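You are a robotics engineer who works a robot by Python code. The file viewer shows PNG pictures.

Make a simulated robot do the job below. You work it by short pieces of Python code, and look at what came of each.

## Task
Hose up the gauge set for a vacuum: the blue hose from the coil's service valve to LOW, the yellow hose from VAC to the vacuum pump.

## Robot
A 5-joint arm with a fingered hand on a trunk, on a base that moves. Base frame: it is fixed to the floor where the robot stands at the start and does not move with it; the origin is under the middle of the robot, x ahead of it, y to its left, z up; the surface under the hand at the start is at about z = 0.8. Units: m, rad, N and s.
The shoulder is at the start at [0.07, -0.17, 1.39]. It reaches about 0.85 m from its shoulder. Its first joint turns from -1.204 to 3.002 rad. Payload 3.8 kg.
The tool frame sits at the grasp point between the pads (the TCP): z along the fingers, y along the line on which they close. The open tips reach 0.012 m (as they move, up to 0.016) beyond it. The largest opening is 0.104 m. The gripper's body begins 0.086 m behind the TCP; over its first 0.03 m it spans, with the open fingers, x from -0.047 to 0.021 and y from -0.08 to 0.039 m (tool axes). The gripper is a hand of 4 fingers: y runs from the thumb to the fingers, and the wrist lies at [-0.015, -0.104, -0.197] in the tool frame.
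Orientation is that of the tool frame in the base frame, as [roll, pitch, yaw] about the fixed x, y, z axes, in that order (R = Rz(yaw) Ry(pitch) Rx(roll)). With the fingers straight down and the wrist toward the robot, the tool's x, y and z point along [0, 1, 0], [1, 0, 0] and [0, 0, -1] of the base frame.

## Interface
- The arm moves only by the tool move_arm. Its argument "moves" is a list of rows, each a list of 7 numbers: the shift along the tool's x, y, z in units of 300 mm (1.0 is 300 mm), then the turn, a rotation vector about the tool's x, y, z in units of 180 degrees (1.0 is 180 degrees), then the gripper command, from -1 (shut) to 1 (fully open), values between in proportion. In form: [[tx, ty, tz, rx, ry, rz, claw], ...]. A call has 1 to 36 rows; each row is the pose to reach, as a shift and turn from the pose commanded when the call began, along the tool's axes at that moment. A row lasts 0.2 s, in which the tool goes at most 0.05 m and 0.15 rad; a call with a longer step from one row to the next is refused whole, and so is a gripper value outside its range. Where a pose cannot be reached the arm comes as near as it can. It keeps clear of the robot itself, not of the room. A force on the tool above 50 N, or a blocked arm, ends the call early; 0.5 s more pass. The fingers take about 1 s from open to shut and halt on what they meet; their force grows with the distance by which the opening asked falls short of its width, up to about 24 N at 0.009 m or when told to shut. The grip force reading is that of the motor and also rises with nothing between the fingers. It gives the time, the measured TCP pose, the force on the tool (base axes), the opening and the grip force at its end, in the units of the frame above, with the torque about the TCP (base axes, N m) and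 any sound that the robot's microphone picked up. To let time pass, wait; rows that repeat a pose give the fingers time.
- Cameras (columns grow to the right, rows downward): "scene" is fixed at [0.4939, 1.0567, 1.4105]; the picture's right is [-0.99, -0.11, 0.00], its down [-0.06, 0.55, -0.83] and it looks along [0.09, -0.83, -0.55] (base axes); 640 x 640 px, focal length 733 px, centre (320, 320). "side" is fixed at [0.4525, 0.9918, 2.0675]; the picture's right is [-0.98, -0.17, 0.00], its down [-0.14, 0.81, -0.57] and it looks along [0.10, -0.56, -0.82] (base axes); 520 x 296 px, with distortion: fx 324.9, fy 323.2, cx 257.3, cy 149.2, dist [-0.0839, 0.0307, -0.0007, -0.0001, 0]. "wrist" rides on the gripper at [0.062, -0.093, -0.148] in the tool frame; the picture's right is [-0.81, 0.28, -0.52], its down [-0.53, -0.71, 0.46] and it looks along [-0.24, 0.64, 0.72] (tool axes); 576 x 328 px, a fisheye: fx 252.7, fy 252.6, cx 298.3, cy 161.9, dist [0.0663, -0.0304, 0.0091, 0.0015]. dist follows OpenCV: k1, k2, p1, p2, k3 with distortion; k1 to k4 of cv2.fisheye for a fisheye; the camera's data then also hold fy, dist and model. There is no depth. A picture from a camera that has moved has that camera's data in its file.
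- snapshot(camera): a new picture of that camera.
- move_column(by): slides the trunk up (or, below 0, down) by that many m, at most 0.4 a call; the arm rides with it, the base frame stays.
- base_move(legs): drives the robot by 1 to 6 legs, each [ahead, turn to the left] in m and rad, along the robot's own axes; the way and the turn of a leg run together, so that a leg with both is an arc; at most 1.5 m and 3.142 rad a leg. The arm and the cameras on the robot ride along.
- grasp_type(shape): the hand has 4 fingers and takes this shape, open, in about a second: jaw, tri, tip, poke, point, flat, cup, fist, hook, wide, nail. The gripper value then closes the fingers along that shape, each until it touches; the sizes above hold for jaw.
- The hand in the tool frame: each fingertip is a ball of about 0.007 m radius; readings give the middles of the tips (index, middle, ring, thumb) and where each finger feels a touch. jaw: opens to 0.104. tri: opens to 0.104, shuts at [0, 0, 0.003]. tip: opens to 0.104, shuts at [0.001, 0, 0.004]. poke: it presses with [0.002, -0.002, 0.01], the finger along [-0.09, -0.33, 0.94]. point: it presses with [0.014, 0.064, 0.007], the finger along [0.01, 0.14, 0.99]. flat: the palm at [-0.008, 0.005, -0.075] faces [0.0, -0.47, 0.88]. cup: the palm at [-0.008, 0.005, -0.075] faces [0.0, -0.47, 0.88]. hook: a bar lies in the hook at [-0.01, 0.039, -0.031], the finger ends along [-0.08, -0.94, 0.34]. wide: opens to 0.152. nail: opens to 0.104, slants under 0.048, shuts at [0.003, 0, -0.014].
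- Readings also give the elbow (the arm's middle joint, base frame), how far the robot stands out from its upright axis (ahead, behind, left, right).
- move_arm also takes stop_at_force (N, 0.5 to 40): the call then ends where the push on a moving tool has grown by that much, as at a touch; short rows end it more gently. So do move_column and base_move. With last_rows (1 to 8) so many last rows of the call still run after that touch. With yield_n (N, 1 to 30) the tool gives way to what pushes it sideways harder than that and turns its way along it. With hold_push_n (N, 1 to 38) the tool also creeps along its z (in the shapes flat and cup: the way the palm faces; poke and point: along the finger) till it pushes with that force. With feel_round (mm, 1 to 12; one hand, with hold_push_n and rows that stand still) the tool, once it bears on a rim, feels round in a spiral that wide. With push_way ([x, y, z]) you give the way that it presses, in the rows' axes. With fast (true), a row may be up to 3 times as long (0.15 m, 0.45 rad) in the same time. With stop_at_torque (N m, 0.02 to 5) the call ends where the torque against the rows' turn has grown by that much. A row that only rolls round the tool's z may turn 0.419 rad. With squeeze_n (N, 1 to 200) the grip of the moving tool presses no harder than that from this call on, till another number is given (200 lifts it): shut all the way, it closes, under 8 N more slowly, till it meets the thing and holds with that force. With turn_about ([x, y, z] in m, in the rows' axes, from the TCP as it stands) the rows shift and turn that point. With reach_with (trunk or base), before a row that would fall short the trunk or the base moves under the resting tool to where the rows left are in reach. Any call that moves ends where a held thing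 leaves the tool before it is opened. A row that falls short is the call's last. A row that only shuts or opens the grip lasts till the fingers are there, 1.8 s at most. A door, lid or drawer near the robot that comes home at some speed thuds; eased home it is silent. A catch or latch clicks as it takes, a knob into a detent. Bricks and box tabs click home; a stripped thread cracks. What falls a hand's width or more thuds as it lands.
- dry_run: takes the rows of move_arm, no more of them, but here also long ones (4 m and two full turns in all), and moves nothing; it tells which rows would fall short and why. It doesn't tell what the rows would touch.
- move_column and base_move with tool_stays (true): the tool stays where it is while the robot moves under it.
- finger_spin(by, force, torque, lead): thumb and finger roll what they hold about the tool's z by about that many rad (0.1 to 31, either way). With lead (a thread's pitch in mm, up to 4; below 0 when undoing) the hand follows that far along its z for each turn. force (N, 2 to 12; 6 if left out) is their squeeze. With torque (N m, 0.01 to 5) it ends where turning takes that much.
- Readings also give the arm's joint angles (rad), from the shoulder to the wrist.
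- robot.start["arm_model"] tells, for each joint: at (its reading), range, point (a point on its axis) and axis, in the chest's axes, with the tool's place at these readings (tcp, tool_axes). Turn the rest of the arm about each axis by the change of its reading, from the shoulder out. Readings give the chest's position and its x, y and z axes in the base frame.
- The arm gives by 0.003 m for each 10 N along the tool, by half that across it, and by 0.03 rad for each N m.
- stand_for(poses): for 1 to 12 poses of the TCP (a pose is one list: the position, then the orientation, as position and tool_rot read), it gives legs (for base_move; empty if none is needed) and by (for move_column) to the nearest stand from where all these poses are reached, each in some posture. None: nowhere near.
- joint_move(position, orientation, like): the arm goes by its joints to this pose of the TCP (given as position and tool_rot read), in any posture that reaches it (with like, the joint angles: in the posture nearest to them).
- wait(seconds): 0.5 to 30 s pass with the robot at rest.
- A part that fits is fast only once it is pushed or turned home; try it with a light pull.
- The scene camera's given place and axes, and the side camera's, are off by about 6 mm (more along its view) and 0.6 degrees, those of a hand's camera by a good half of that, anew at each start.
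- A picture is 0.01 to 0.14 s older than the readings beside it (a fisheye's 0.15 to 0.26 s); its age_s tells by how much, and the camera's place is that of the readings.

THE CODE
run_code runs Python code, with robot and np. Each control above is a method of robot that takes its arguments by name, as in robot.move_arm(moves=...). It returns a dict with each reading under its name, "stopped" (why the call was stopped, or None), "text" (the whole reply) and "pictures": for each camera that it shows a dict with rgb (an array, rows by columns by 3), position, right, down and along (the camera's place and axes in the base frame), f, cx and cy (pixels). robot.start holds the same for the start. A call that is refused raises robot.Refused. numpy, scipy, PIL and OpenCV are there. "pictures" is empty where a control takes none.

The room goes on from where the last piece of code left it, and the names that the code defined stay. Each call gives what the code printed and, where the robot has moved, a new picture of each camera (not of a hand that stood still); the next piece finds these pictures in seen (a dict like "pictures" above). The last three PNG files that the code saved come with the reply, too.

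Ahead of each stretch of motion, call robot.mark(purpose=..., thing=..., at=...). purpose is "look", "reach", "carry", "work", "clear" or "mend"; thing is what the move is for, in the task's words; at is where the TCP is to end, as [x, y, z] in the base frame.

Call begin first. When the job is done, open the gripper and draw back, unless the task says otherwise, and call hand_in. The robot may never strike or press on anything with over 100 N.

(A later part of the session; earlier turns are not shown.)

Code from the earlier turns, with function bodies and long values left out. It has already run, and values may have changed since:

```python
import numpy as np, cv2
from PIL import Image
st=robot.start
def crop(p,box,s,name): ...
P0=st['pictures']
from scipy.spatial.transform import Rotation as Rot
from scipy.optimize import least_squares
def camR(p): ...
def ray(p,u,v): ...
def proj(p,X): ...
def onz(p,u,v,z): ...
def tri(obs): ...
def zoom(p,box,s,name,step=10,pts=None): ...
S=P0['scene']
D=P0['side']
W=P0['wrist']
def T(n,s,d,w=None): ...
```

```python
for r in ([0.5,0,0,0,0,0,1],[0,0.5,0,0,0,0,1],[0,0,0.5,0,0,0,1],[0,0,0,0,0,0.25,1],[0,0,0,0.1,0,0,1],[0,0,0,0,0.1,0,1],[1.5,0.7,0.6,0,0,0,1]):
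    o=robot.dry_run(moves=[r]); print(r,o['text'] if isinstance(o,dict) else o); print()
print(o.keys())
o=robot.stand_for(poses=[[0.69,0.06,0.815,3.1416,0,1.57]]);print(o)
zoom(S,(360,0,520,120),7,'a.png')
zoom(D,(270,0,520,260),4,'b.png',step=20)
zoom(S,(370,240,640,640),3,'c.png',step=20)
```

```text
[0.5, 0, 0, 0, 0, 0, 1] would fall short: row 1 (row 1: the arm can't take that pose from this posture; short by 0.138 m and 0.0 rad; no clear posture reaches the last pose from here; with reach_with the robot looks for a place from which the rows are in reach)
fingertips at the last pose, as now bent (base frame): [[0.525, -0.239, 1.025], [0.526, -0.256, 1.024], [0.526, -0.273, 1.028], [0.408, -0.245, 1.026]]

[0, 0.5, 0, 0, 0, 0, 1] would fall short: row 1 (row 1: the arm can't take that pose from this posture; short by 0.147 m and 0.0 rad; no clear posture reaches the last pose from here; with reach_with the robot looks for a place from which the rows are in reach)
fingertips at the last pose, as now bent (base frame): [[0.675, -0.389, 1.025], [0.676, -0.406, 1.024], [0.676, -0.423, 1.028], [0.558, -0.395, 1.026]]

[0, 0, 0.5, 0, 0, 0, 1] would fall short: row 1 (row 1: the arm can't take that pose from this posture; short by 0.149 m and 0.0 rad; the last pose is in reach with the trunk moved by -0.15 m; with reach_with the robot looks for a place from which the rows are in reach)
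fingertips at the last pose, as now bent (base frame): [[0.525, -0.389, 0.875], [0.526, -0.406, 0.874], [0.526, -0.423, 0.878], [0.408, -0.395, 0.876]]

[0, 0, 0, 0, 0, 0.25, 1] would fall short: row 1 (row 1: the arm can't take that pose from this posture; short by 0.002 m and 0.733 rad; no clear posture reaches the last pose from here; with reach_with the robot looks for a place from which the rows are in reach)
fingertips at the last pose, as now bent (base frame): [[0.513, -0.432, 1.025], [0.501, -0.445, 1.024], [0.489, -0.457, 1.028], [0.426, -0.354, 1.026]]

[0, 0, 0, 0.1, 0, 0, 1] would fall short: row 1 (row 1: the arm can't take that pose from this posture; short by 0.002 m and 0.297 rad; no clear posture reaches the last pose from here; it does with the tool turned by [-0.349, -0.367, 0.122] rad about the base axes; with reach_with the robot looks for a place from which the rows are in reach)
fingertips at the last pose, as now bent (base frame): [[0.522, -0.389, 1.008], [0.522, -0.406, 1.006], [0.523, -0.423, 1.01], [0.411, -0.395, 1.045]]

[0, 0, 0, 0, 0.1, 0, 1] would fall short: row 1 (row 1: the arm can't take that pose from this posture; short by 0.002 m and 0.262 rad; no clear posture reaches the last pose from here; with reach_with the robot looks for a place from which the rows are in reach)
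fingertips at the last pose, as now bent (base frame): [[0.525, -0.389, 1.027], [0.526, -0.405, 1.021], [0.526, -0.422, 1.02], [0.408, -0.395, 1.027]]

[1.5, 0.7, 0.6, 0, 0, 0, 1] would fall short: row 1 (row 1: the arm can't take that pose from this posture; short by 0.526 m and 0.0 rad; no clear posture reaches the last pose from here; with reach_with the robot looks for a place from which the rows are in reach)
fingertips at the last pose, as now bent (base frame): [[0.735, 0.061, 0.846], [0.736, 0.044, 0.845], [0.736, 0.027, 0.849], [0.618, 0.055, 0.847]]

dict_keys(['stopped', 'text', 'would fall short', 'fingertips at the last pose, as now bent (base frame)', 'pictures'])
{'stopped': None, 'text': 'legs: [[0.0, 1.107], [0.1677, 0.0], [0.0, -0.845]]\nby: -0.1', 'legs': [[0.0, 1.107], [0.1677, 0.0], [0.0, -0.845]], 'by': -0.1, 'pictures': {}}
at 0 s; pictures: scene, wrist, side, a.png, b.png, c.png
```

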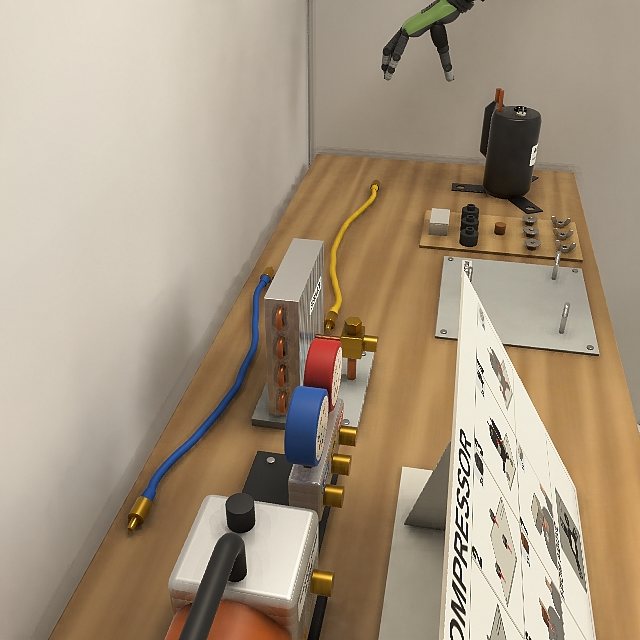

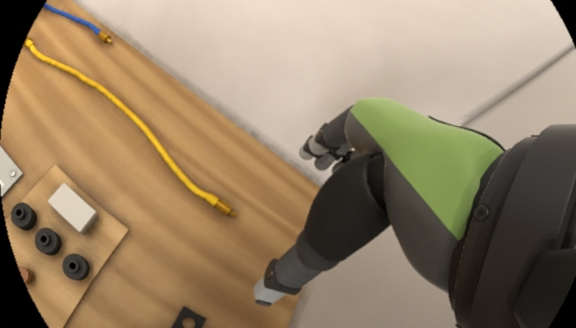

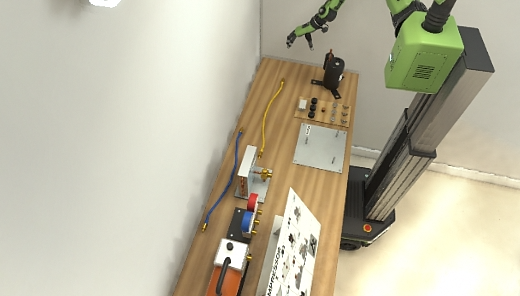

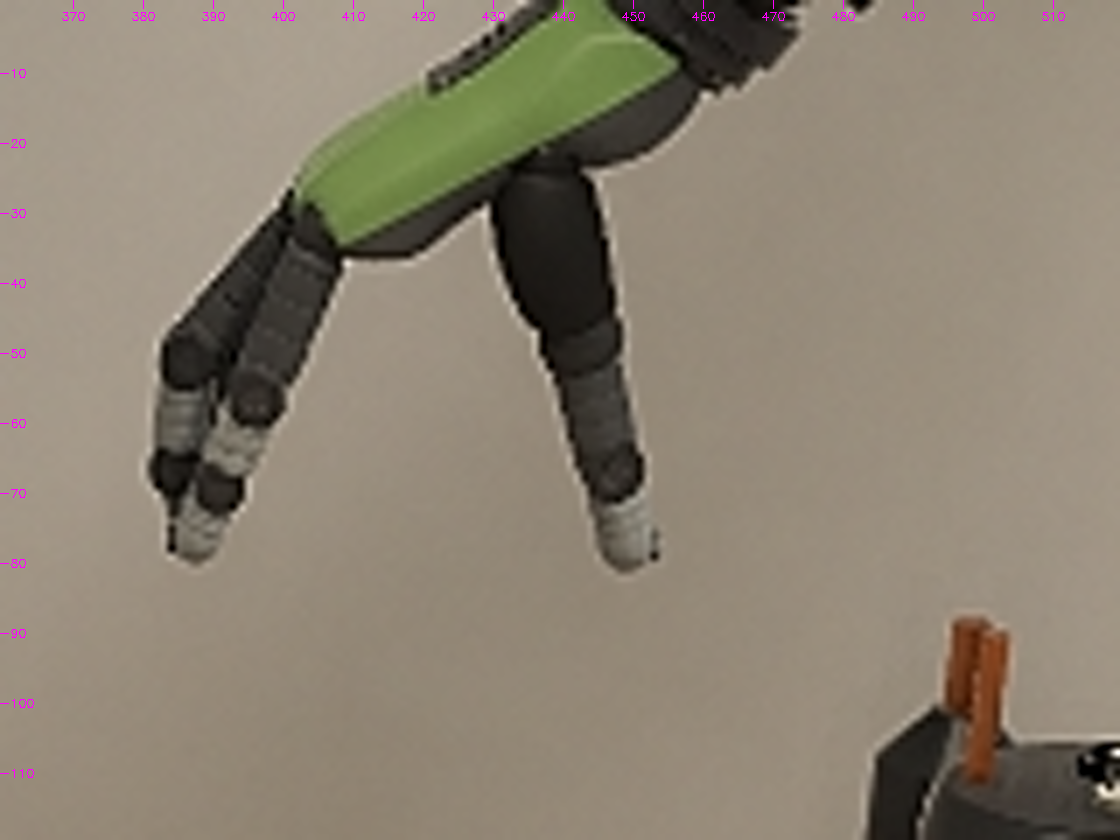

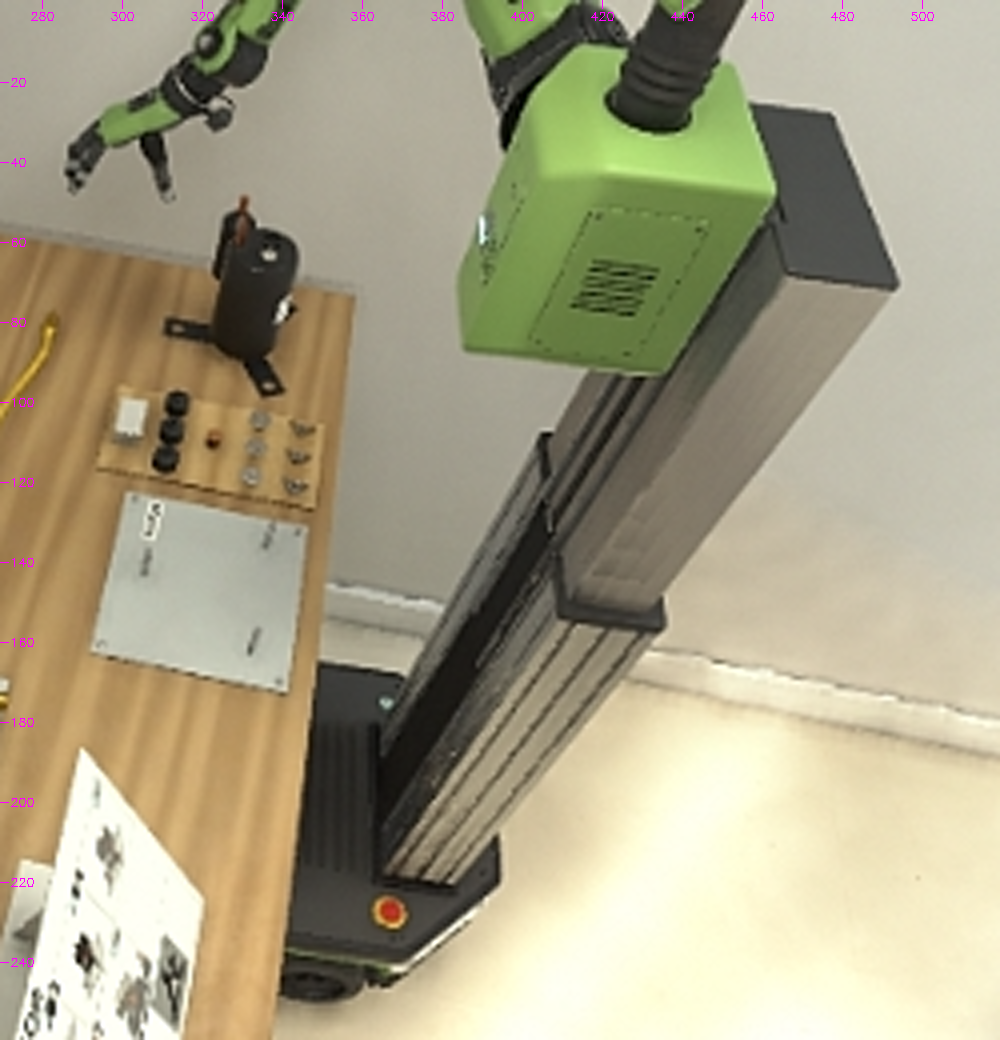

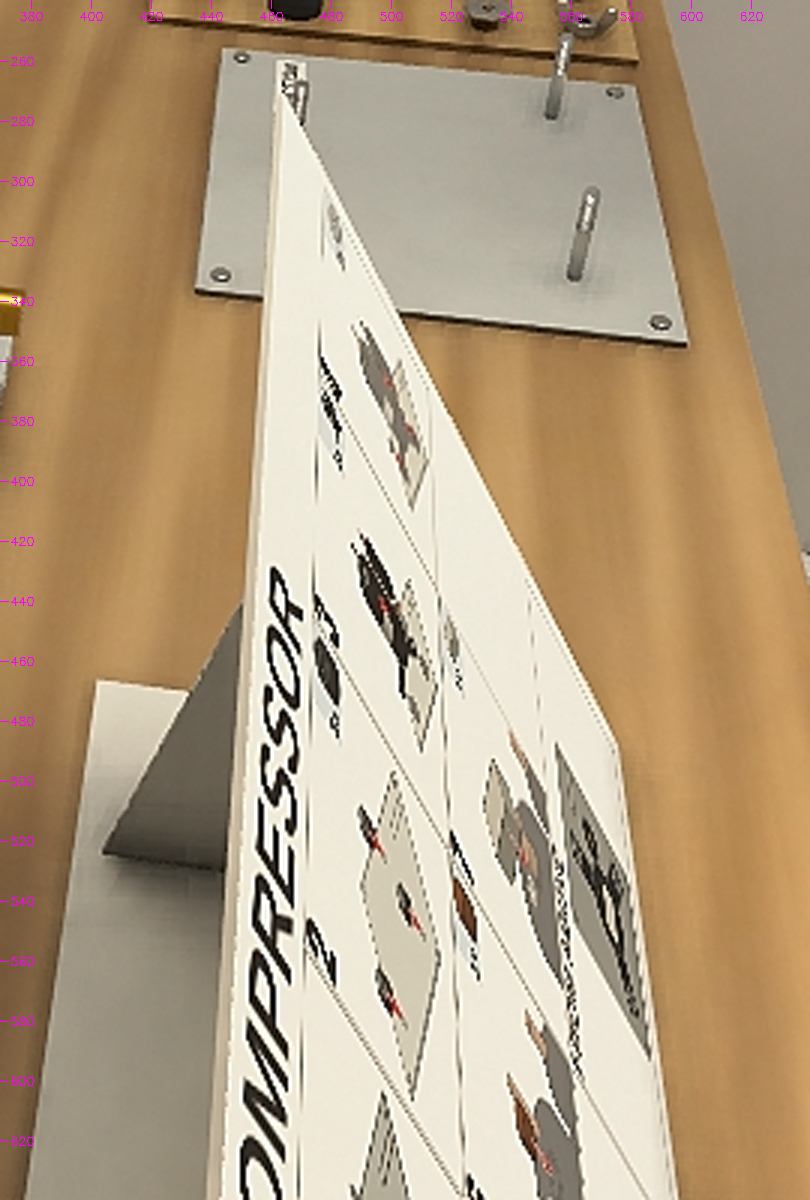

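```python
AM=st['arm_model']; JI=[0,1,3,5,6]
q0=np.array(AM['at'])[JI]; JP=np.array(AM['point'])[JI]; JA=np.array(AM['axis'])[JI]; JA/=np.linalg.norm(JA,axis=1)[:,None]
JR=np.array(AM['range'])[JI]
R0=np.array(AM['tool_axes']).T; u_,_,v_=np.linalg.svd(R0); R0=u_@v_; p0=np.array(AM['tcp'])
def rod(a,t):
    K=np.array([[0,-a[2],a[1]],[a[2],0,-a[0]],[-a[1],a[0],0]]);return np.eye(3)+np.sin(t)*K+(1-np.cos(t))*K@K
def Rz(t): return rod([0,0,1],t)
def fkc(q,full=False):
    R=np.eye(3);t=np.zeros(3);pts=[];axs=[]
    for i in range(5):
        pts.append(R@JP[i]+t);axs.append(R@JA[i])
        Ri=rod(JA[i],q[i]-q0[i]); ti=JP[i]-Ri@JP[i]
        t=R@ti+t;R=R@Ri
    if full: return R@p0+t,R@R0,np.array(pts),np.array(axs)
    return R@p0+t,R@R0
def fk(q,B,full=False):
    # B = chest x,y,z,heading
    Rb=Rz(B[3]);o=fkc(q,full)
    if full: return Rb@o[0]+B[:3],Rb@o[1],o[2]@Rb.T+B[:3],o[3]@Rb.T
    return Rb@o[0]+B[:3],Rb@o[1]
def rpy(r): return Rot.from_euler('xyz',r).as_matrix()
def state(o):
    q=np.array(o['joint angles'])[JI];c=np.array(o['chest position']);ax=np.array(o['chest axes'])
    return q,np.r_[c,np.arctan2(ax[0][1],ax[0][0])],np.array(o['position']),rpy(o['tool_rot'])
def row(pc,Rc,p,R,g):
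    return list(map(float,np.r_[Rc.T@(p-pc)/0.3,Rot.from_matrix(Rc.T@R).as_rotvec()/np.pi,g]))
q,B,pc,Rc=state(st);print(q,B,pc,fk(q,B))
for dq in ([.3,0,0,0,0],[0,-.6,0,0,0],[0,0,-.6,0,0],[0,0,0,.8,0],[0,0,0,0,-1],[.6,-1,-.5,.5,-1]):
    rows=[row(pc,Rc,*fk(q0+np.array(dq)*s,B),1) for s in np.linspace(0,1,21)[1:]]
    print(dq,robot.dry_run(moves=rows)['text'][:330].split('\n')[0])
for ax in range(6):
  for a in ([.002,.004,.008,.015,.03] if ax<3 else [.01,.02,.04,.08]):
    r=[0]*6+[1]; r[ax]=a/0.3 if ax<3 else a/np.pi
    print(ax,a,robot.dry_run(moves=[r])['text'].split('\n')[0][:150])
```

```text
[-0.925  2.08   1.899 -0.328  2.08 ] [0.0005 0.0003 1.3888 0.    ] [ 0.4671 -0.3947  1.0285] (array([ 0.4676, -0.3951,  1.0272]), array([[-0.0002,  1.    ,  0.    ],
       [ 1.    ,  0.0002, -0.0002],
       [-0.0002,  0.    , -1.    ]]))
[0.3, 0, 0, 0, 0] every row is in reach
[0, -0.6, 0, 0, 0] every row is in reach
[0, 0, -0.6, 0, 0] every row is in reach
[0, 0, 0, 0.8, 0] every row is in reach
[0, 0, 0, 0, -1] every row is in reach
[0.6, -1, -0.5, 0.5, -1] every row is in reach
0 0.002 every row is in reach
0 0.004 every row is in reach
0 0.008 every row is in reach
0 0.015 every row is in reach
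0 0.03 would fall short: row 1 (row 1: the arm can't take that pose from this posture; short by 0.02 m and 0.0 rad; no clear posture reaches the last pose fr
1 0.002 every row is in reach
1 0.004 every row is in reach
1 0.008 would fall short: row 1 (row 1: the arm can't take that pose from this posture; short by 0.005 m and 0.0 rad; no clear posture reaches the last pose f
1 0.015 would fall short: row 1 (row 1: the arm can't take that pose from this posture; short by 0.012 m and 0.0 rad; no clear posture reaches the last pose f
1 0.03 would fall short: row 1 (row 1: the arm can't take that pose from this posture; short by 0.027 m and 0.0 rad; no clear posture reaches the last pose f
2 0.002 every row is in reach
2 0.004 every row is in reach
2 0.008 would fall short: row 1 (row 1: the arm can't take that pose from this posture; short by 0.007 m and 0.0 rad; no clear posture reaches the last pose f
2 0.015 would fall short: row 1 (row 1: the arm can't take that pose from this posture; short by 0.014 m and 0.0 rad; no clear posture reaches the last pose f
2 0.03 would fall short: row 1 (row 1: the arm can't take that pose from this posture; short by 0.029 m and 0.0 rad; no clear posture reaches the last pose f
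3 0.01 every row is in reach
3 0.02 every row is in reach
3 0.04 every row is in reach
3 0.08 would fall short: row 1 (row 1: the arm can't take that pose from this posture; short by 0.001 m and 0.07 rad; no clear posture reaches the last pose 
4 0.01 every row is in reach
4 0.02 every row is in reach
4 0.04 every row is in reach
4 0.08 every row is in reach
5 0.01 every row is in reach
5 0.02 every row is in reach
5 0.04 every row is in reach
5 0.08 every row is in reach
at 0 s; pictures: scene, wrist, side
```

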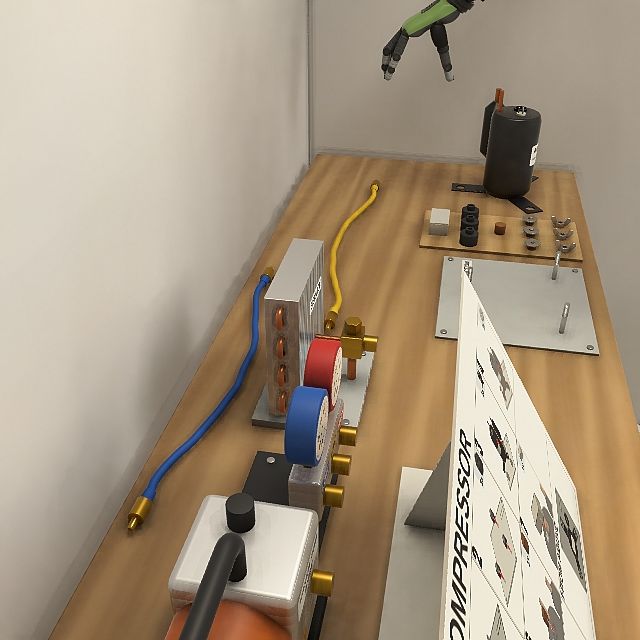

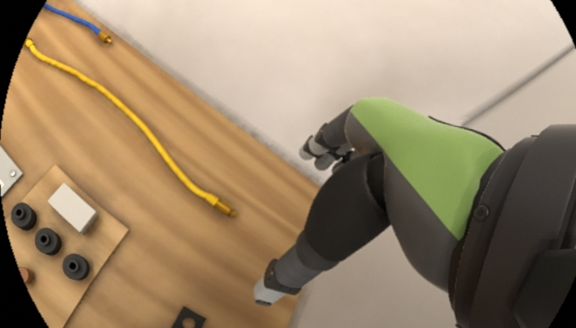

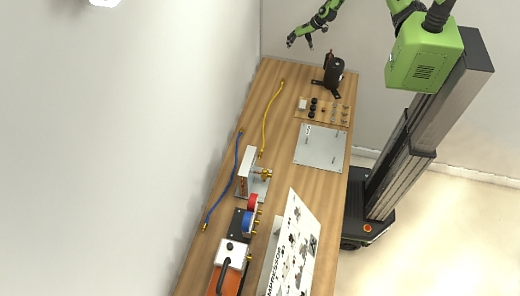

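```python
zoom(S,(410,170,610,365),6,'a.png')
zoom(D,(275,60,365,180),11,'b.png',step=5)
zoom(W,(0,140,280,328),5,'c.png',step=10)
```

```text
at 0 s; pictures: a.png, b.png, c.png
```

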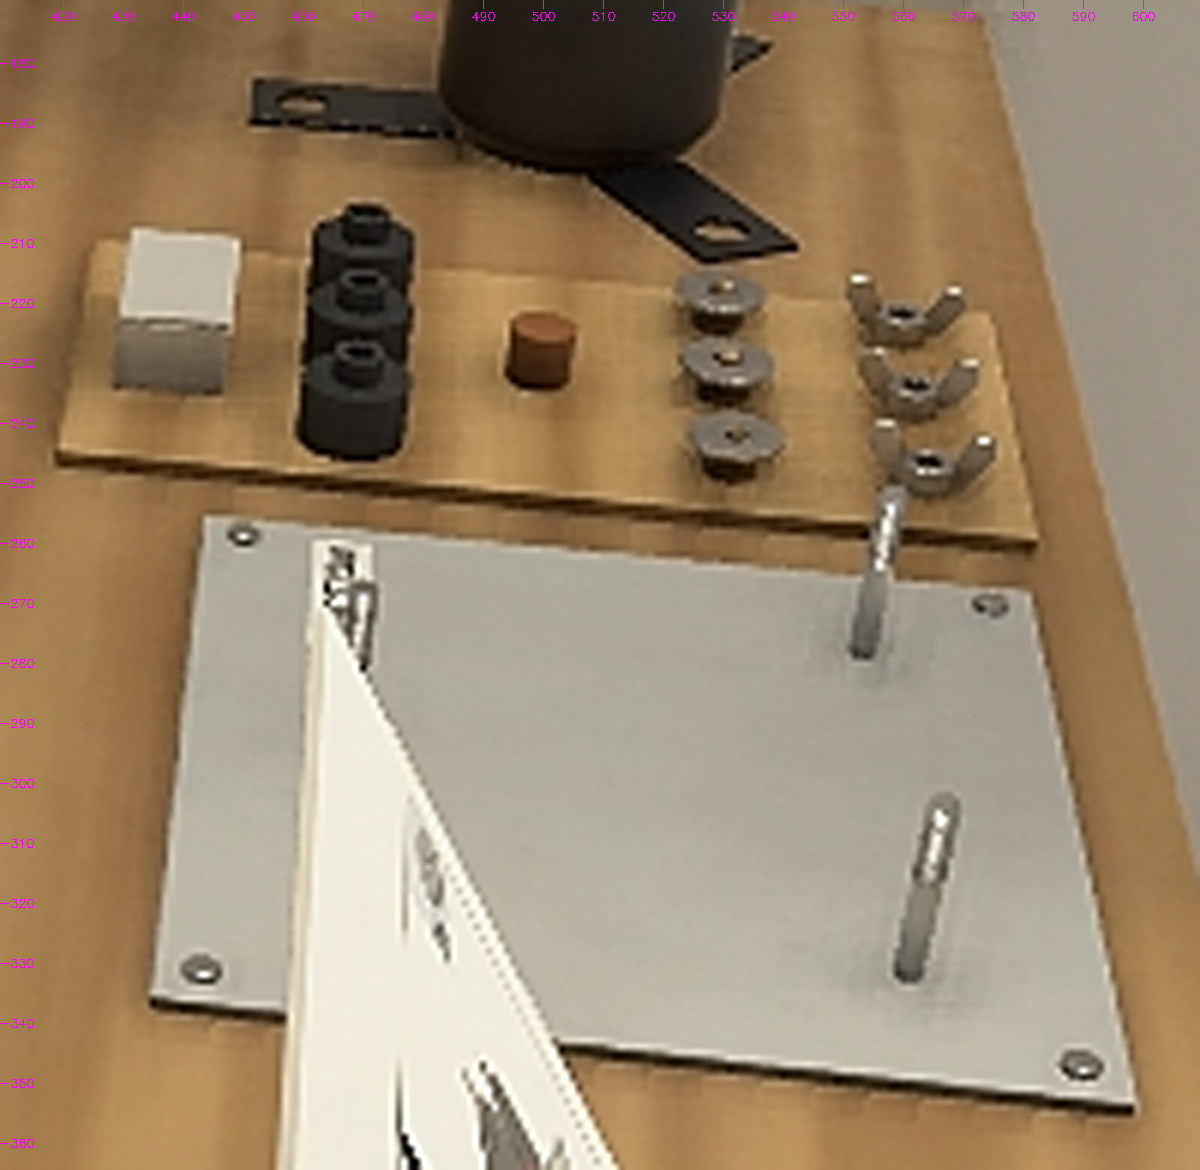

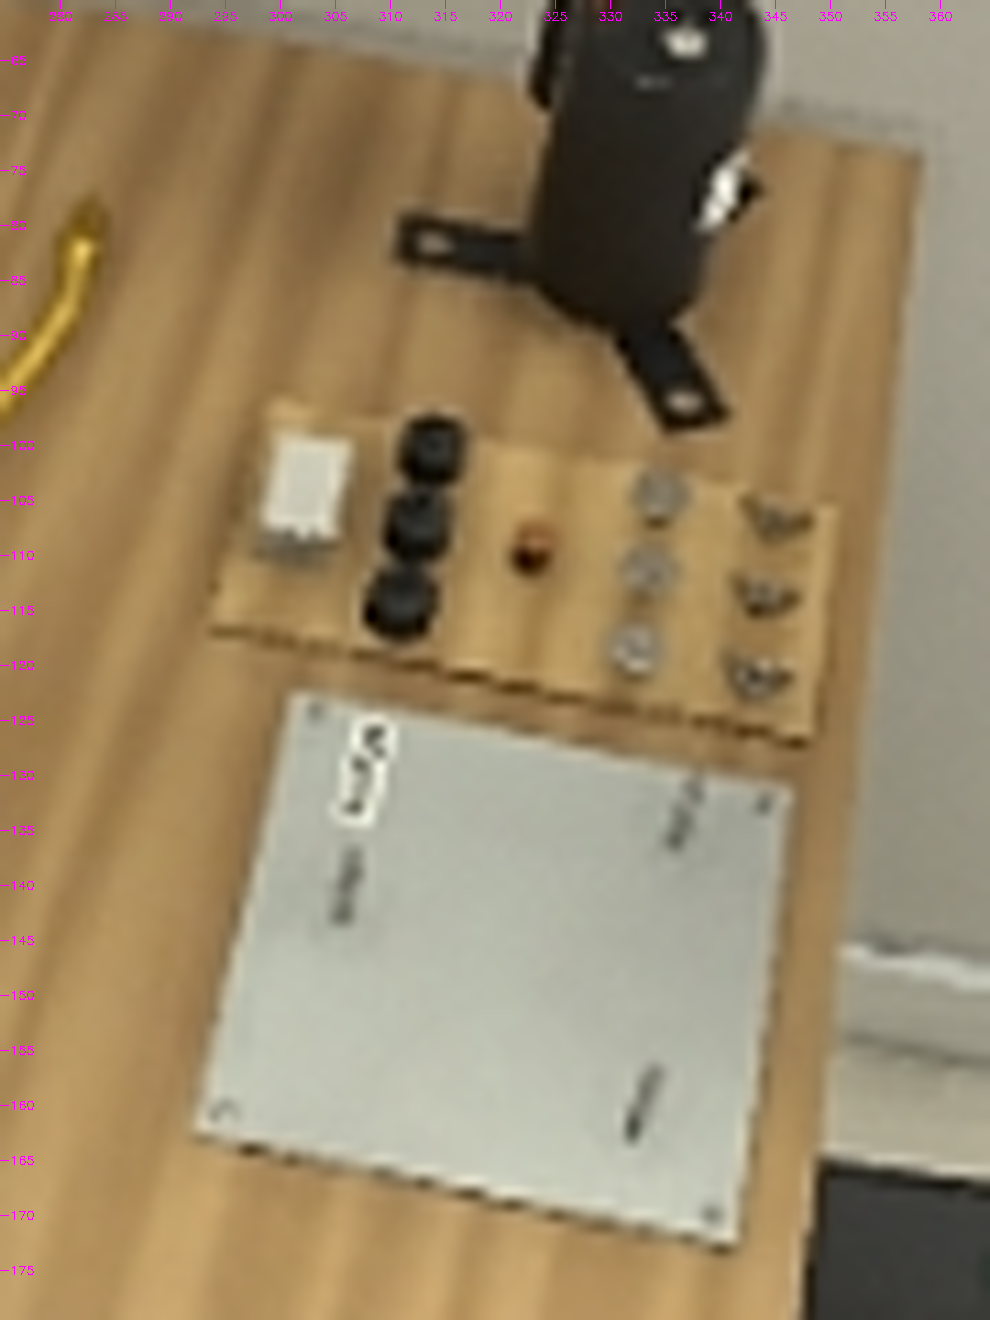

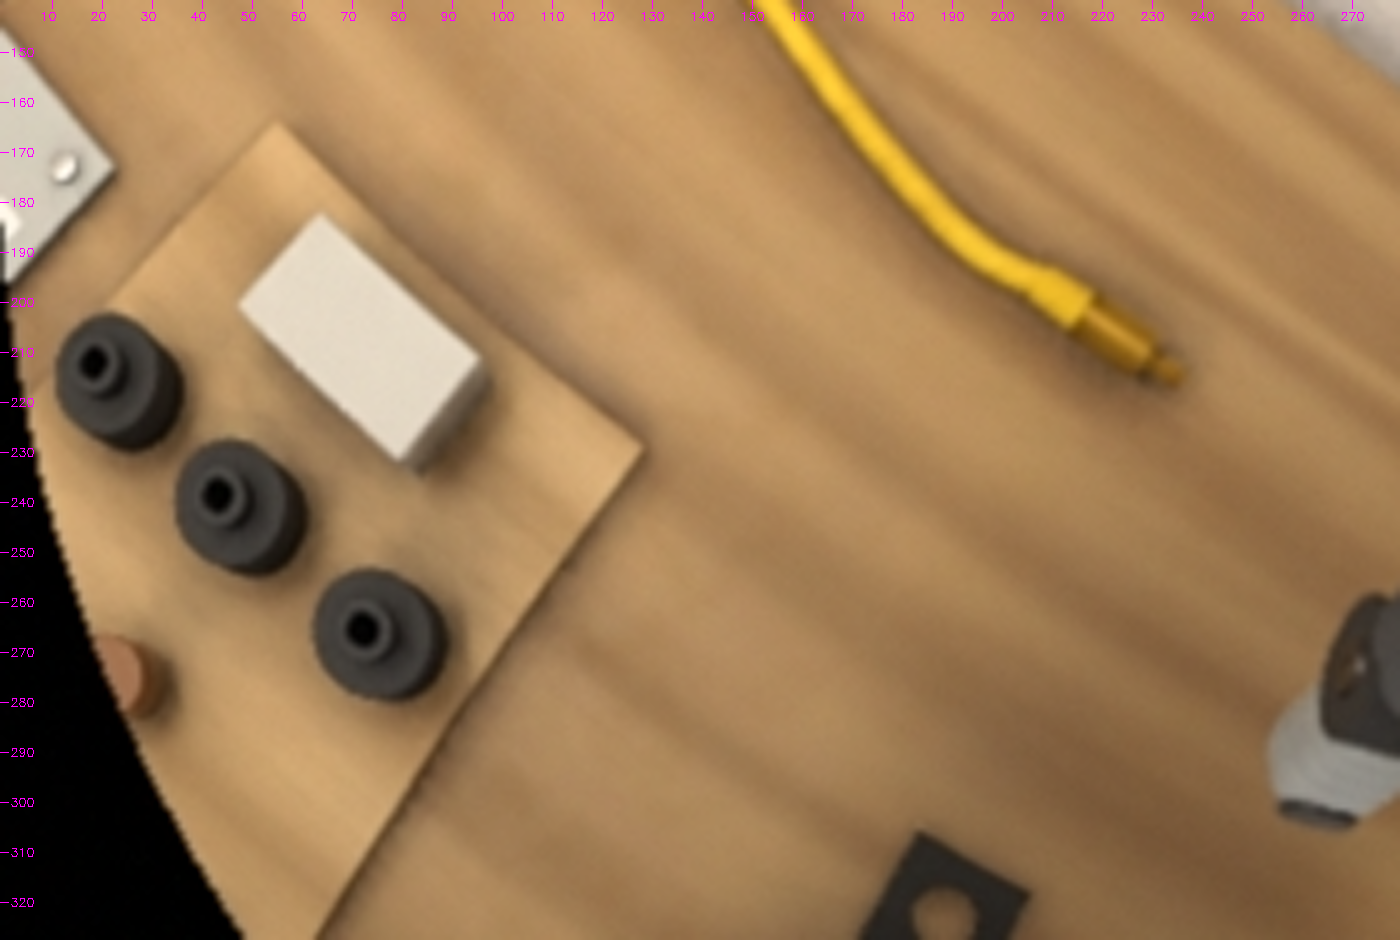

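```python
def zp(box,s,X,Y): return (box[0]+X/s-.5,box[1]+Y/s-.5)
a_=lambda X,Y:zp((410,170),6,X,Y); b_=lambda X,Y:zp((275,60),11,X,Y); c_=lambda X,Y:zp((0,140),5,X,Y)
IM={'S':('S',S,None),'D':('D',D,None),'W0':('W',W,(pc,Rc))}
OBS={
'g1':{'S':a_(356,351),'D':b_(402,592),'W0':c_(95,362)},
'g2':{'S':a_(362,280),'W0':c_(218,496)},
'g3':{'S':a_(368,212),'W0':c_(363,630)},
'box1':{'S':a_(118,318),'D':b_(261,528),'W0':c_(321,213)},
'box2':{'S':a_(232,324),'D':b_(336,542),'W0':c_(238,304)},
'box3':{'S':a_(241,236),'D':b_(352,440),'W0':c_(400,461)},
'box4':{'S':a_(132,229),'D':b_(280,430),'W0':c_(481,358)},
'tray1':{'S':a_(56,451),'D':b_(208,624),'W0':c_(277,121)},
'tray2':{'S':a_(93,240),'D':b_(268,400),'W0':c_(643,447)},
'tray3':{'S':a_(1037,540),'D':b_(812,738)},
'pl1':{'S':a_(205,516),'D':b_(290,688),'W0':c_(115,170)},
'pl2':{'S':a_(1031,592),'D':b_(794,787)},
'pl3':{'S':a_(1137,1103),'D':b_(737,1241)},
'pl4':{'S':a_(150,997),'D':b_(195,1130)},
'sc1':{'S':a_(243,534),'D':b_(316,711),'W0':c_(65,168)},
'hole1':{'S':a_(303,102),'D':b_(434,243),'W0':c_(944,915)},
'hole2':{'S':a_(722,230),'D':b_(683,401)},
'valve':{'S':(376.7,343.3),'D':(271.6,175)},
'HIGH':{'S':(355.7,436),'D':(261.5,212)},
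'VAC':{'S':(349.8,464.5),'D':(258.7,221.6)},
'LOW':{'S':(342.5,496.7),'D':(255.8,231.8)},
'pump':{'S':(332,583.5),'D':(251,257.3)},
'c1':{'S':(264.5,298),'D':(237.3,174.3)},
'c2':{'S':(298.5,301.3),'D':(247,176.2)},
'c3':{'S':(293.2,237.7),'D':(247,144.3)},
'c4':{'S':(323.3,240.6),'D':(256.2,146.5)},
'btop':{'S':(463,270),'D':(289.8,186.5)},
'blow':{'S':(576,488),'D':(320.7,224.5)},
'bfoot':{'S':(402,466.3),'D':(274.9,214.4)},
'gus':{'S':(403.5,523.5),'D':(272.7,233)},
'blueAtip':{'S':(129.5,528.8),'D':(202.4,231.2)},
'tc2':{'S':(574.5,171),'D':b_(922,152)},
'knob':{'S':(240.2,503.3),'D':(229.4,245)},
'gs1':{'S':(270.5,459.7),'D':(238.7,210.4)},
'blueBtip':{'W0':(109.5,40.2),'D':(242.3,127.6)},
}
FIX=[('S',pc+Rc@np.array([0.006,0.0579,0.0024]),(387.8,76.3)),('S',pc+Rc@np.array([-0.0006,-0.0591,0.0014]),(449,77.3))]
SAMEZ=[['pl1','pl2','pl3','pl4'],['tray1','tray2','tray3'],['c1','c2','c3','c4'],['valve','HIGH','VAC','LOW','pump'],['box1','box2','box3','box4'],['g1','g2','g3']]
ZPRI={'tc2':(0.8,0.004),'pl1':(0.803,0.004)}
CAL={'S':np.zeros(6),'D':np.zeros(6),'W':np.zeros(6)}
def adj(kind,p,cal=None):
    c=(cal or CAL)[kind]; R=camR(p); R2=R@Rot.from_rotvec(c[3:]).as_matrix()
    q=dict(p); q['position']=np.array(p['position'])+R@c[:3]; q['right'],q['down'],q['along']=R2.T; return q
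PT={}
def BA(verbose=True):
    global CAL
    names=list(OBS); X0=[]
    for n in names:
        X0.append(PT[n] if n in PT else tri([(adj(IM[k][0],IM[k][1]),*uv) for k,uv in OBS[n].items()])[0])
    def res(x,det=False):
        cal={'S':x[:6],'D':x[6:12],'W':x[12:18]}; X=dict(zip(names,x[18:].reshape(-1,3)))
        C={k:adj(v[0],v[1],cal) for k,v in IM.items()}
        r=[x[:3]/[.005,.005,.01],x[3:6]/.008,x[6:9]/[.005,.005,.01],x[9:12]/.008,x[12:15]/[.003,.003,.005],x[15:18]/.005];dd={}
        for k in IM:
            ns=[n for n in names if k in OBS[n]]
            if not ns: continue
            e=np.atleast_2d(proj(C[k],[X[n] for n in ns]))-np.array([OBS[n][k] for n in ns])
            r.append(e.ravel()/(0.4 if k=='D' else 0.6))
            for n,ee in zip(ns,e): dd[n,k]=ee
        for k,Xf,uv in FIX:
            e=proj(C[k],Xf)-uv; r.append(e/0.8); dd['fix',k,uv]=e
        for g in SAMEZ:
            z=np.array([X[n][2] for n in g]); r.append((z-z.mean())/(0.0007 if 'valve' not in g else 0.002))
        for n,(z,s) in ZPRI.items(): r.append([(X[n][2]-z)/s])
        return dd if det else np.concatenate(r)
    s=least_squares(res,np.r_[CAL['S'],CAL['D'],CAL['W'],np.ravel(X0)],loss='soft_l1',x_scale=0.01)
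    x=s.x;CAL={'S':x[:6],'D':x[6:12],'W':x[12:18]};PT.update(zip(names,x[18:].reshape(-1,3)))
    dd=res(x,True)
    if verbose:
        print(CAL,s.cost)
        print({k:np.round(v,1).tolist() for k,v in dd.items() if np.abs(v).max()>0.9})
BA()
for n,X in PT.items(): print(n,X)
```

```text
{'S': array([-0.0017, -0.0021, -0.0005,  0.0005, -0.0026, -0.0055]), 'D': array([ 0.0029, -0.0011, -0.0093,  0.0036,  0.0031,  0.0015]), 'W': array([ 0.0005, -0.0005,  0.0026, -0.0013,  0.0013,  0.0003])} 11.82598265183075
{('g1', 'D'): [0.2, -1.3]}
g1 [ 0.3627 -0.1368  0.8348]
g2 [ 0.3579 -0.1868  0.8348]
g3 [ 0.3537 -0.2365  0.8349]
box1 [ 0.4317 -0.1612  0.8309]
box2 [ 0.3983 -0.1586  0.8313]
box3 [ 0.3933 -0.2208  0.8316]
box4 [ 0.4272 -0.2229  0.8314]
tray1 [ 0.4485 -0.1183  0.8064]
tray2 [ 0.4362 -0.2671  0.8066]
tray3 [ 0.1689 -0.0967  0.8064]
pl1 [ 0.4057 -0.0856  0.805 ]
pl2 [ 0.1757 -0.0677  0.805 ]
pl3 [0.1961 0.1806 0.805 ]
pl4 [0.4257 0.1636 0.8051]
sc1 [ 0.3954 -0.0725  0.8069]
hole1 [ 0.3635 -0.3966  0.8038]
hole2 [ 0.2314 -0.3072  0.8033]
valve [0.5071 0.2875 0.8718]
HIGH [0.5215 0.4644 0.8723]
VAC [0.5247 0.5072 0.8717]
LOW [0.5284 0.5512 0.871 ]
pump [0.5289 0.6521 0.871 ]
c1 [0.633  0.3733 0.9836]
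c2 [0.5945 0.3756 0.9835]
c3 [0.6223 0.2244 0.9836]
c4 [0.583  0.2285 0.9837]
btop [0.4276 0.4402 1.0705]
blow [0.2758 0.4523 0.8102]
bfoot [0.4681 0.438  0.8075]
gus [0.4649 0.5192 0.804 ]
blueAtip [0.7489 0.5631 0.8087]
tc2 [ 0.1091 -0.5188  0.8009]
knob [0.6065 0.645  0.9534]
gs1 [0.6199 0.4467 0.8095]
blueBtip [0.6948 0.0046 0.8121]
at 0 s; pictures: none, as the robot has not moved
```

```python
aT=np.radians(4.6); RT=Rz(-aT)   # columns u,v,k
toT=lambda X:np.array(X)@RT; frT=lambda X:np.array(X)@RT.T
for n in ['valve','HIGH','VAC','LOW','pump','c1','c2','c3','c4','btop','blow','bfoot','gus','blueAtip','blueBtip','tc2','knob','gs1','pl1','pl2','pl3','pl4','tray1','tray2']: print(n,toT(PT[n]))
Sc=adj('S',S);Dc=adj('D',D);Wc=adj('W',W)
def onT(p,u,v,ax,val):
    o,d=ray(p,u,v);o=toT(o);d=toT(d);return o+d*(val-o[ax])/d[ax]
def TT(n,s,d):
    X,r=tri([(Sc,*s),(Dc,*d)]);print(n,toT(X),r)
print('board top edge',[onT(Sc,*x,2,1.0705) for x in [(460.5,270),(452,460),(440,638)]],[onT(Dc,*x,2,1.0705) for x in [(289.5,186.5),(259,280)]])
print('gusset',onT(Sc,450,442,1,toT(PT['gus'])[1]),onT(Sc,403.5,523.5,2,0.8075))
print('foot edge',onT(Sc,402,466.3,2,.8075),onT(Sc,378,638,2,.8075))
print('table back edge',[onT(Sc,*x,2,.801) for x in [(316,154),(230,310),(110,526),(47,638)]])
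print('table front edge',[onT(Sc,*x,2,.801) for x in [(574.5,171),(609,300),(639,420)]],onT(Dc,329,290,2,.801))
print('port bases',[onT(Sc,*x,2,.8715) for x in [(363,342),(339,435),(331.5,463.5),(323.5,495.5),(311,581)]])
TT('manifold top corner near back',(288.5,481),(241.5,231.5))
TT('manifold top corner near front',(320,483.5),(250.5,233))
TT('pump top far front',(315,510),(247,244))
TT('pump top far back',(206,496),(221.5,238.3))
TT('pump top near front',(290,599),(240.5,269.5))
TT('pump handle top',(232,538),(227.5,258))
TT('valve cap',(352.7,320.5),(264.3,170))
TT('blue gauge face',(321.5,430),(250.5,222.5))
TT('red gauge face',(336.5,374),(255.7,203))
TT('coil plate',(252,417),(233.8,194.5))
print('coil plate',[onT(Sc,*x,2,.807) for x in [(252,419),(361,428),(376,337)]],[onT(Dc,*x,2,.807) for x in [(233.8,194.5),(263.3,202),(272,169.5),(253,166)]])
print('gauge plate',[onT(Dc,*x,2,.807) for x in [(235,206.8),(226,236.5),(249,242)]])
print('column',[onT(Dc,*x,2,.25) for x in [(366,219),(383.5,219.5),(364,181)]])
zoom(D,(190,180,340,296),8,'a.png')
zoom(S,(160,320,400,640),4,'b.png')
```

```text
valve [0.4825 0.3273 0.8718]
HIGH [0.4826 0.5047 0.8723]
VAC [0.4823 0.5476 0.8717]
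LOW [0.4825 0.5918 0.871 ]
pump [0.4749 0.6925 0.871 ]
c1 [0.6011 0.4229 0.9836]
c2 [0.5625 0.4221 0.9835]
c3 [0.6023 0.2736 0.9836]
c4 [0.5628 0.2745 0.9837]
btop [0.3909 0.4731 1.0705]
blow [0.2386 0.473  0.8102]
bfoot [0.4315 0.4741 0.8075]
gus [0.4217 0.5548 0.804 ]
blueAtip [0.7014 0.6213 0.8087]
blueBtip [0.6922 0.0603 0.8121]
tc2 [ 0.1503 -0.5084  0.8009]
knob [0.5529 0.6916 0.9534]
gs1 [0.5821 0.495  0.8095]
pl1 [ 0.4112 -0.0528  0.805 ]
pl2 [ 0.1806 -0.0534  0.805 ]
pl3 [0.181  0.1958 0.805 ]
pl4 [0.4113 0.1972 0.8051]
tray1 [ 0.4565 -0.082   0.8064]
tray2 [ 0.4562 -0.2312  0.8066]
board top edge [array([0.3933, 0.4736, 1.0705]), array([0.3902, 0.7308, 1.0705]), array([0.3907, 0.8615, 1.0705])] [array([0.3916, 0.4733, 1.0705]), array([0.4172, 0.8076, 1.0705])]
gusset [0.3851 0.5548 0.927 ] [0.4216 0.5579 0.8075]
foot edge [0.4315 0.4741 0.8075] [0.4314 0.6946 0.8075]
table back edge [array([ 0.7257, -0.4964,  0.801 ]), array([0.7259, 0.1827, 0.801 ]), array([0.727 , 0.6158, 0.801 ]), array([0.728 , 0.7486, 0.801 ])]
table front edge [array([ 0.15  , -0.5082,  0.801 ]), array([0.1466, 0.0372, 0.801 ]), array([0.1474, 0.3286, 0.801 ])] [0.1683 0.7207 0.801 ]
port bases [array([0.5003, 0.3273, 0.8715]), array([0.5008, 0.5056, 0.8715]), array([0.5011, 0.5496, 0.8715]), array([0.501 , 0.5945, 0.8715]), array([0.4931, 0.6939, 0.8715])]
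manifold top corner near back [0.5312 0.6166 0.9078] [array([-0.9, -0.1]), array([0.2, 0. ])]
manifold top corner near front [0.4993 0.6142 0.9082] [array([1.5, 0.2]), array([-0.4, -0.1])]
pump top far front [0.4963 0.6644 0.9281] [array([-1. , -0.1]), array([0.2, 0. ])]
pump top far back [0.5925 0.6673 0.9282] [array([0., 0.]), array([-0., -0.])]
pump top near front [0.4946 0.7598 0.9357] [array([1. , 0.1]), array([-0.2, -0.1])]
pump handle top [0.5432 0.7423 0.9723] [array([0.2, 0. ]), array([-0.1, -0. ])]
valve cap [0.514  0.3304 0.9048] [array([0., 0.]), array([-0., -0.])]
blue gauge face [0.5035 0.5915 0.954 ] [array([0.4, 0.1]), array([-0.1, -0. ])]
red gauge face [0.5037 0.5134 0.9602] [array([-0.1,  0. ]), array([ 0., -0.])]
coil plate [0.6233 0.4287 0.8109] [array([-0.7, -0. ]), array([ 0.2, -0. ])]
coil plate [array([0.6228, 0.4279, 0.807 ]), array([0.4874, 0.418 , 0.807 ]), array([0.4944, 0.22  , 0.807 ])] [array([0.6249, 0.427 , 0.807 ]), array([0.4921, 0.43  , 0.807 ]), array([0.4927, 0.2608, 0.807 ]), array([0.5816, 0.2641, 0.807 ])]
gauge plate [array([0.6032, 0.4819, 0.807 ]), array([0.601 , 0.6173, 0.807 ]), array([0.5052, 0.6161, 0.807 ])]
column [array([-0.0815,  0.1265,  0.25  ]), array([-0.1862,  0.1044,  0.25  ]), array([-0.0508, -0.138 ,  0.25  ])]
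at 0 s; pictures: a.png, b.png
```

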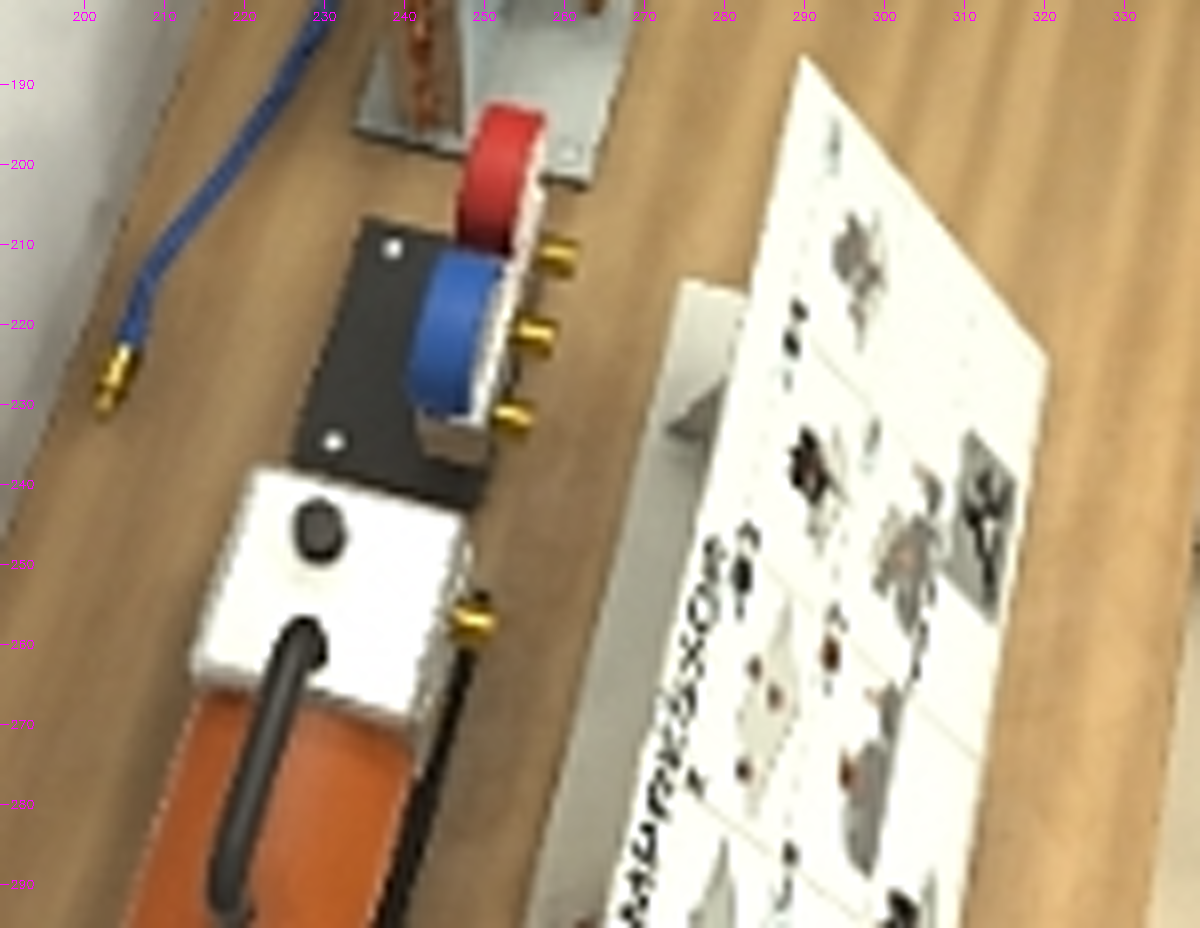

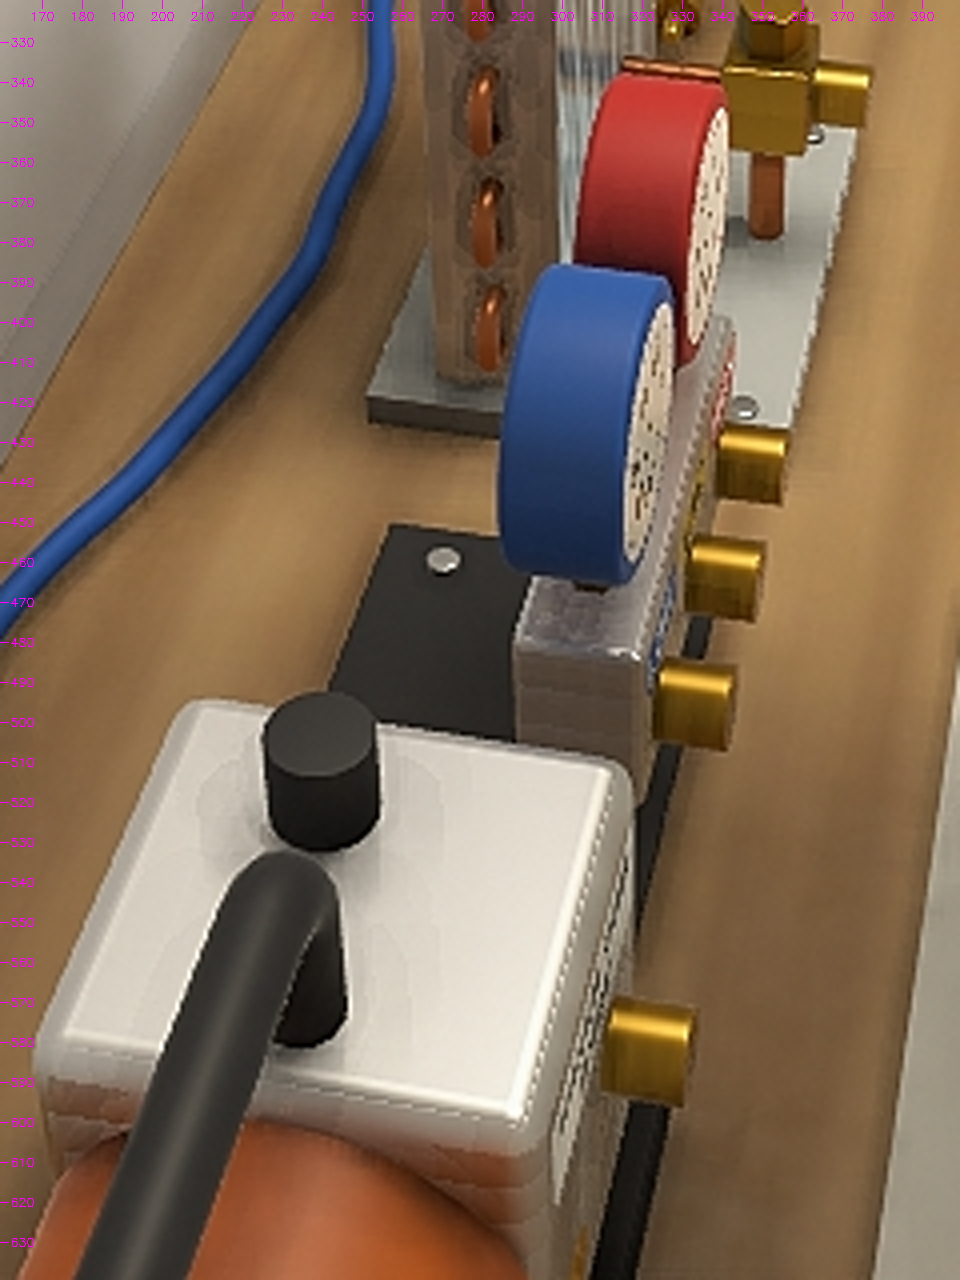

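```python
zoom(S,(285,0,345,175),7,'a.png')
zoom(D,(240,0,290,70),14,'b.png',step=5)
zoom(W,(270,20,576,328),4,'c.png',step=20)
pts=[onT(Sc,*x,2,.809) for x in [(129.5,528.8),(135.2,518.5),(144.7,502),(151,491)]]
print(pts,np.linalg.norm(np.diff(pts,axis=0),axis=1))
print('dia',np.linalg.norm(onT(Sc,127.3,516,2,.809)-onT(Sc,142.8,521.5,2,.809)))
pts=[onT(Wc,*x,2,.809) for x in [c_(1180,376),c_(1150,359),c_(1085,315),c_(1040,287)]]
print('yellow D',pts,np.linalg.norm(np.diff(pts,axis=0),axis=1))
pts=[onT(Wc,*x,2,.809) for x in [(109.5,40.2),(106.8,38.6),(100,33.5),(95,29.5)]]
print('blue B',pts)
print('blue B scene',[onT(Sc,*x,2,.809) for x in [(269.5,271.5),(266,277),(264,281)]])
print('yellow C',[onT(Sc,*x,2,.809) for x in [(327.6,327.5),(329,324),(332,315.5),(334,310.5)]])
def hose_px(p,col):
    hsv=cv2.cvtColor(p['rgb'],cv2.COLOR_RGB2HSV).astype(int)
    if col=='b': return (hsv[...,0]>100)&(hsv[...,0]<120)&(hsv[...,1]>110)
    return (hsv[...,0]>=20)&(hsv[...,0]<30)&(hsv[...,1]>185)&(hsv[...,2]>170)
m=hose_px(S,'b');L=[]
for y in range(280,495,15):
    xs=np.where(m[y,:275])[0]; L.append(onT(Sc,xs.mean(),y,2,.806))
print(np.array(L),np.linalg.norm(np.diff(L,axis=0),axis=1).sum())
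```

```text
[array([0.7013, 0.6216, 0.809 ]), array([0.701 , 0.6074, 0.809 ]), array([0.7001, 0.5838, 0.809 ]), array([0.6994, 0.5673, 0.809 ])] [0.0142 0.0237 0.0164]
dia 0.01943749901310735
yellow D [array([ 0.5682, -0.3477,  0.809 ]), array([ 0.5672, -0.3368,  0.809 ]), array([ 0.5669, -0.3124,  0.809 ]), array([ 0.5659, -0.2961,  0.809 ])] [0.0109 0.0244 0.0164]
blue B [array([0.6954, 0.0634, 0.809 ]), array([0.6943, 0.0715, 0.809 ]), array([0.6938, 0.0953, 0.809 ]), array([0.6939, 0.1142, 0.809 ])]
blue B scene [array([0.692 , 0.0679, 0.809 ]), array([0.6931, 0.0867, 0.809 ]), array([0.6931, 0.0999, 0.809 ])]
yellow C [array([0.5672, 0.2124, 0.809 ]), array([0.5668, 0.2029, 0.809 ]), array([0.5665, 0.1793, 0.809 ]), array([0.566, 0.165, 0.809])]
[[0.6953 0.0918 0.806 ]
 [0.6958 0.1398 0.806 ]
 [0.685  0.1825 0.806 ]
 [0.6756 0.2227 0.806 ]
 [0.6654 0.2603 0.806 ]
 [0.6619 0.2969 0.806 ]
 [0.662  0.3321 0.806 ]
 [0.6607 0.3651 0.806 ]
 [0.6652 0.3975 0.806 ]
 [0.6707 0.4285 0.806 ]
 [0.6783 0.4583 0.806 ]
 [0.6867 0.487  0.806 ]
 [0.6964 0.5145 0.806 ]
 [0.7023 0.5402 0.806 ]
 [0.7031 0.5636 0.806 ]] 0.4811230087501713
at 0 s; pictures: a.png, b.png, c.png
```

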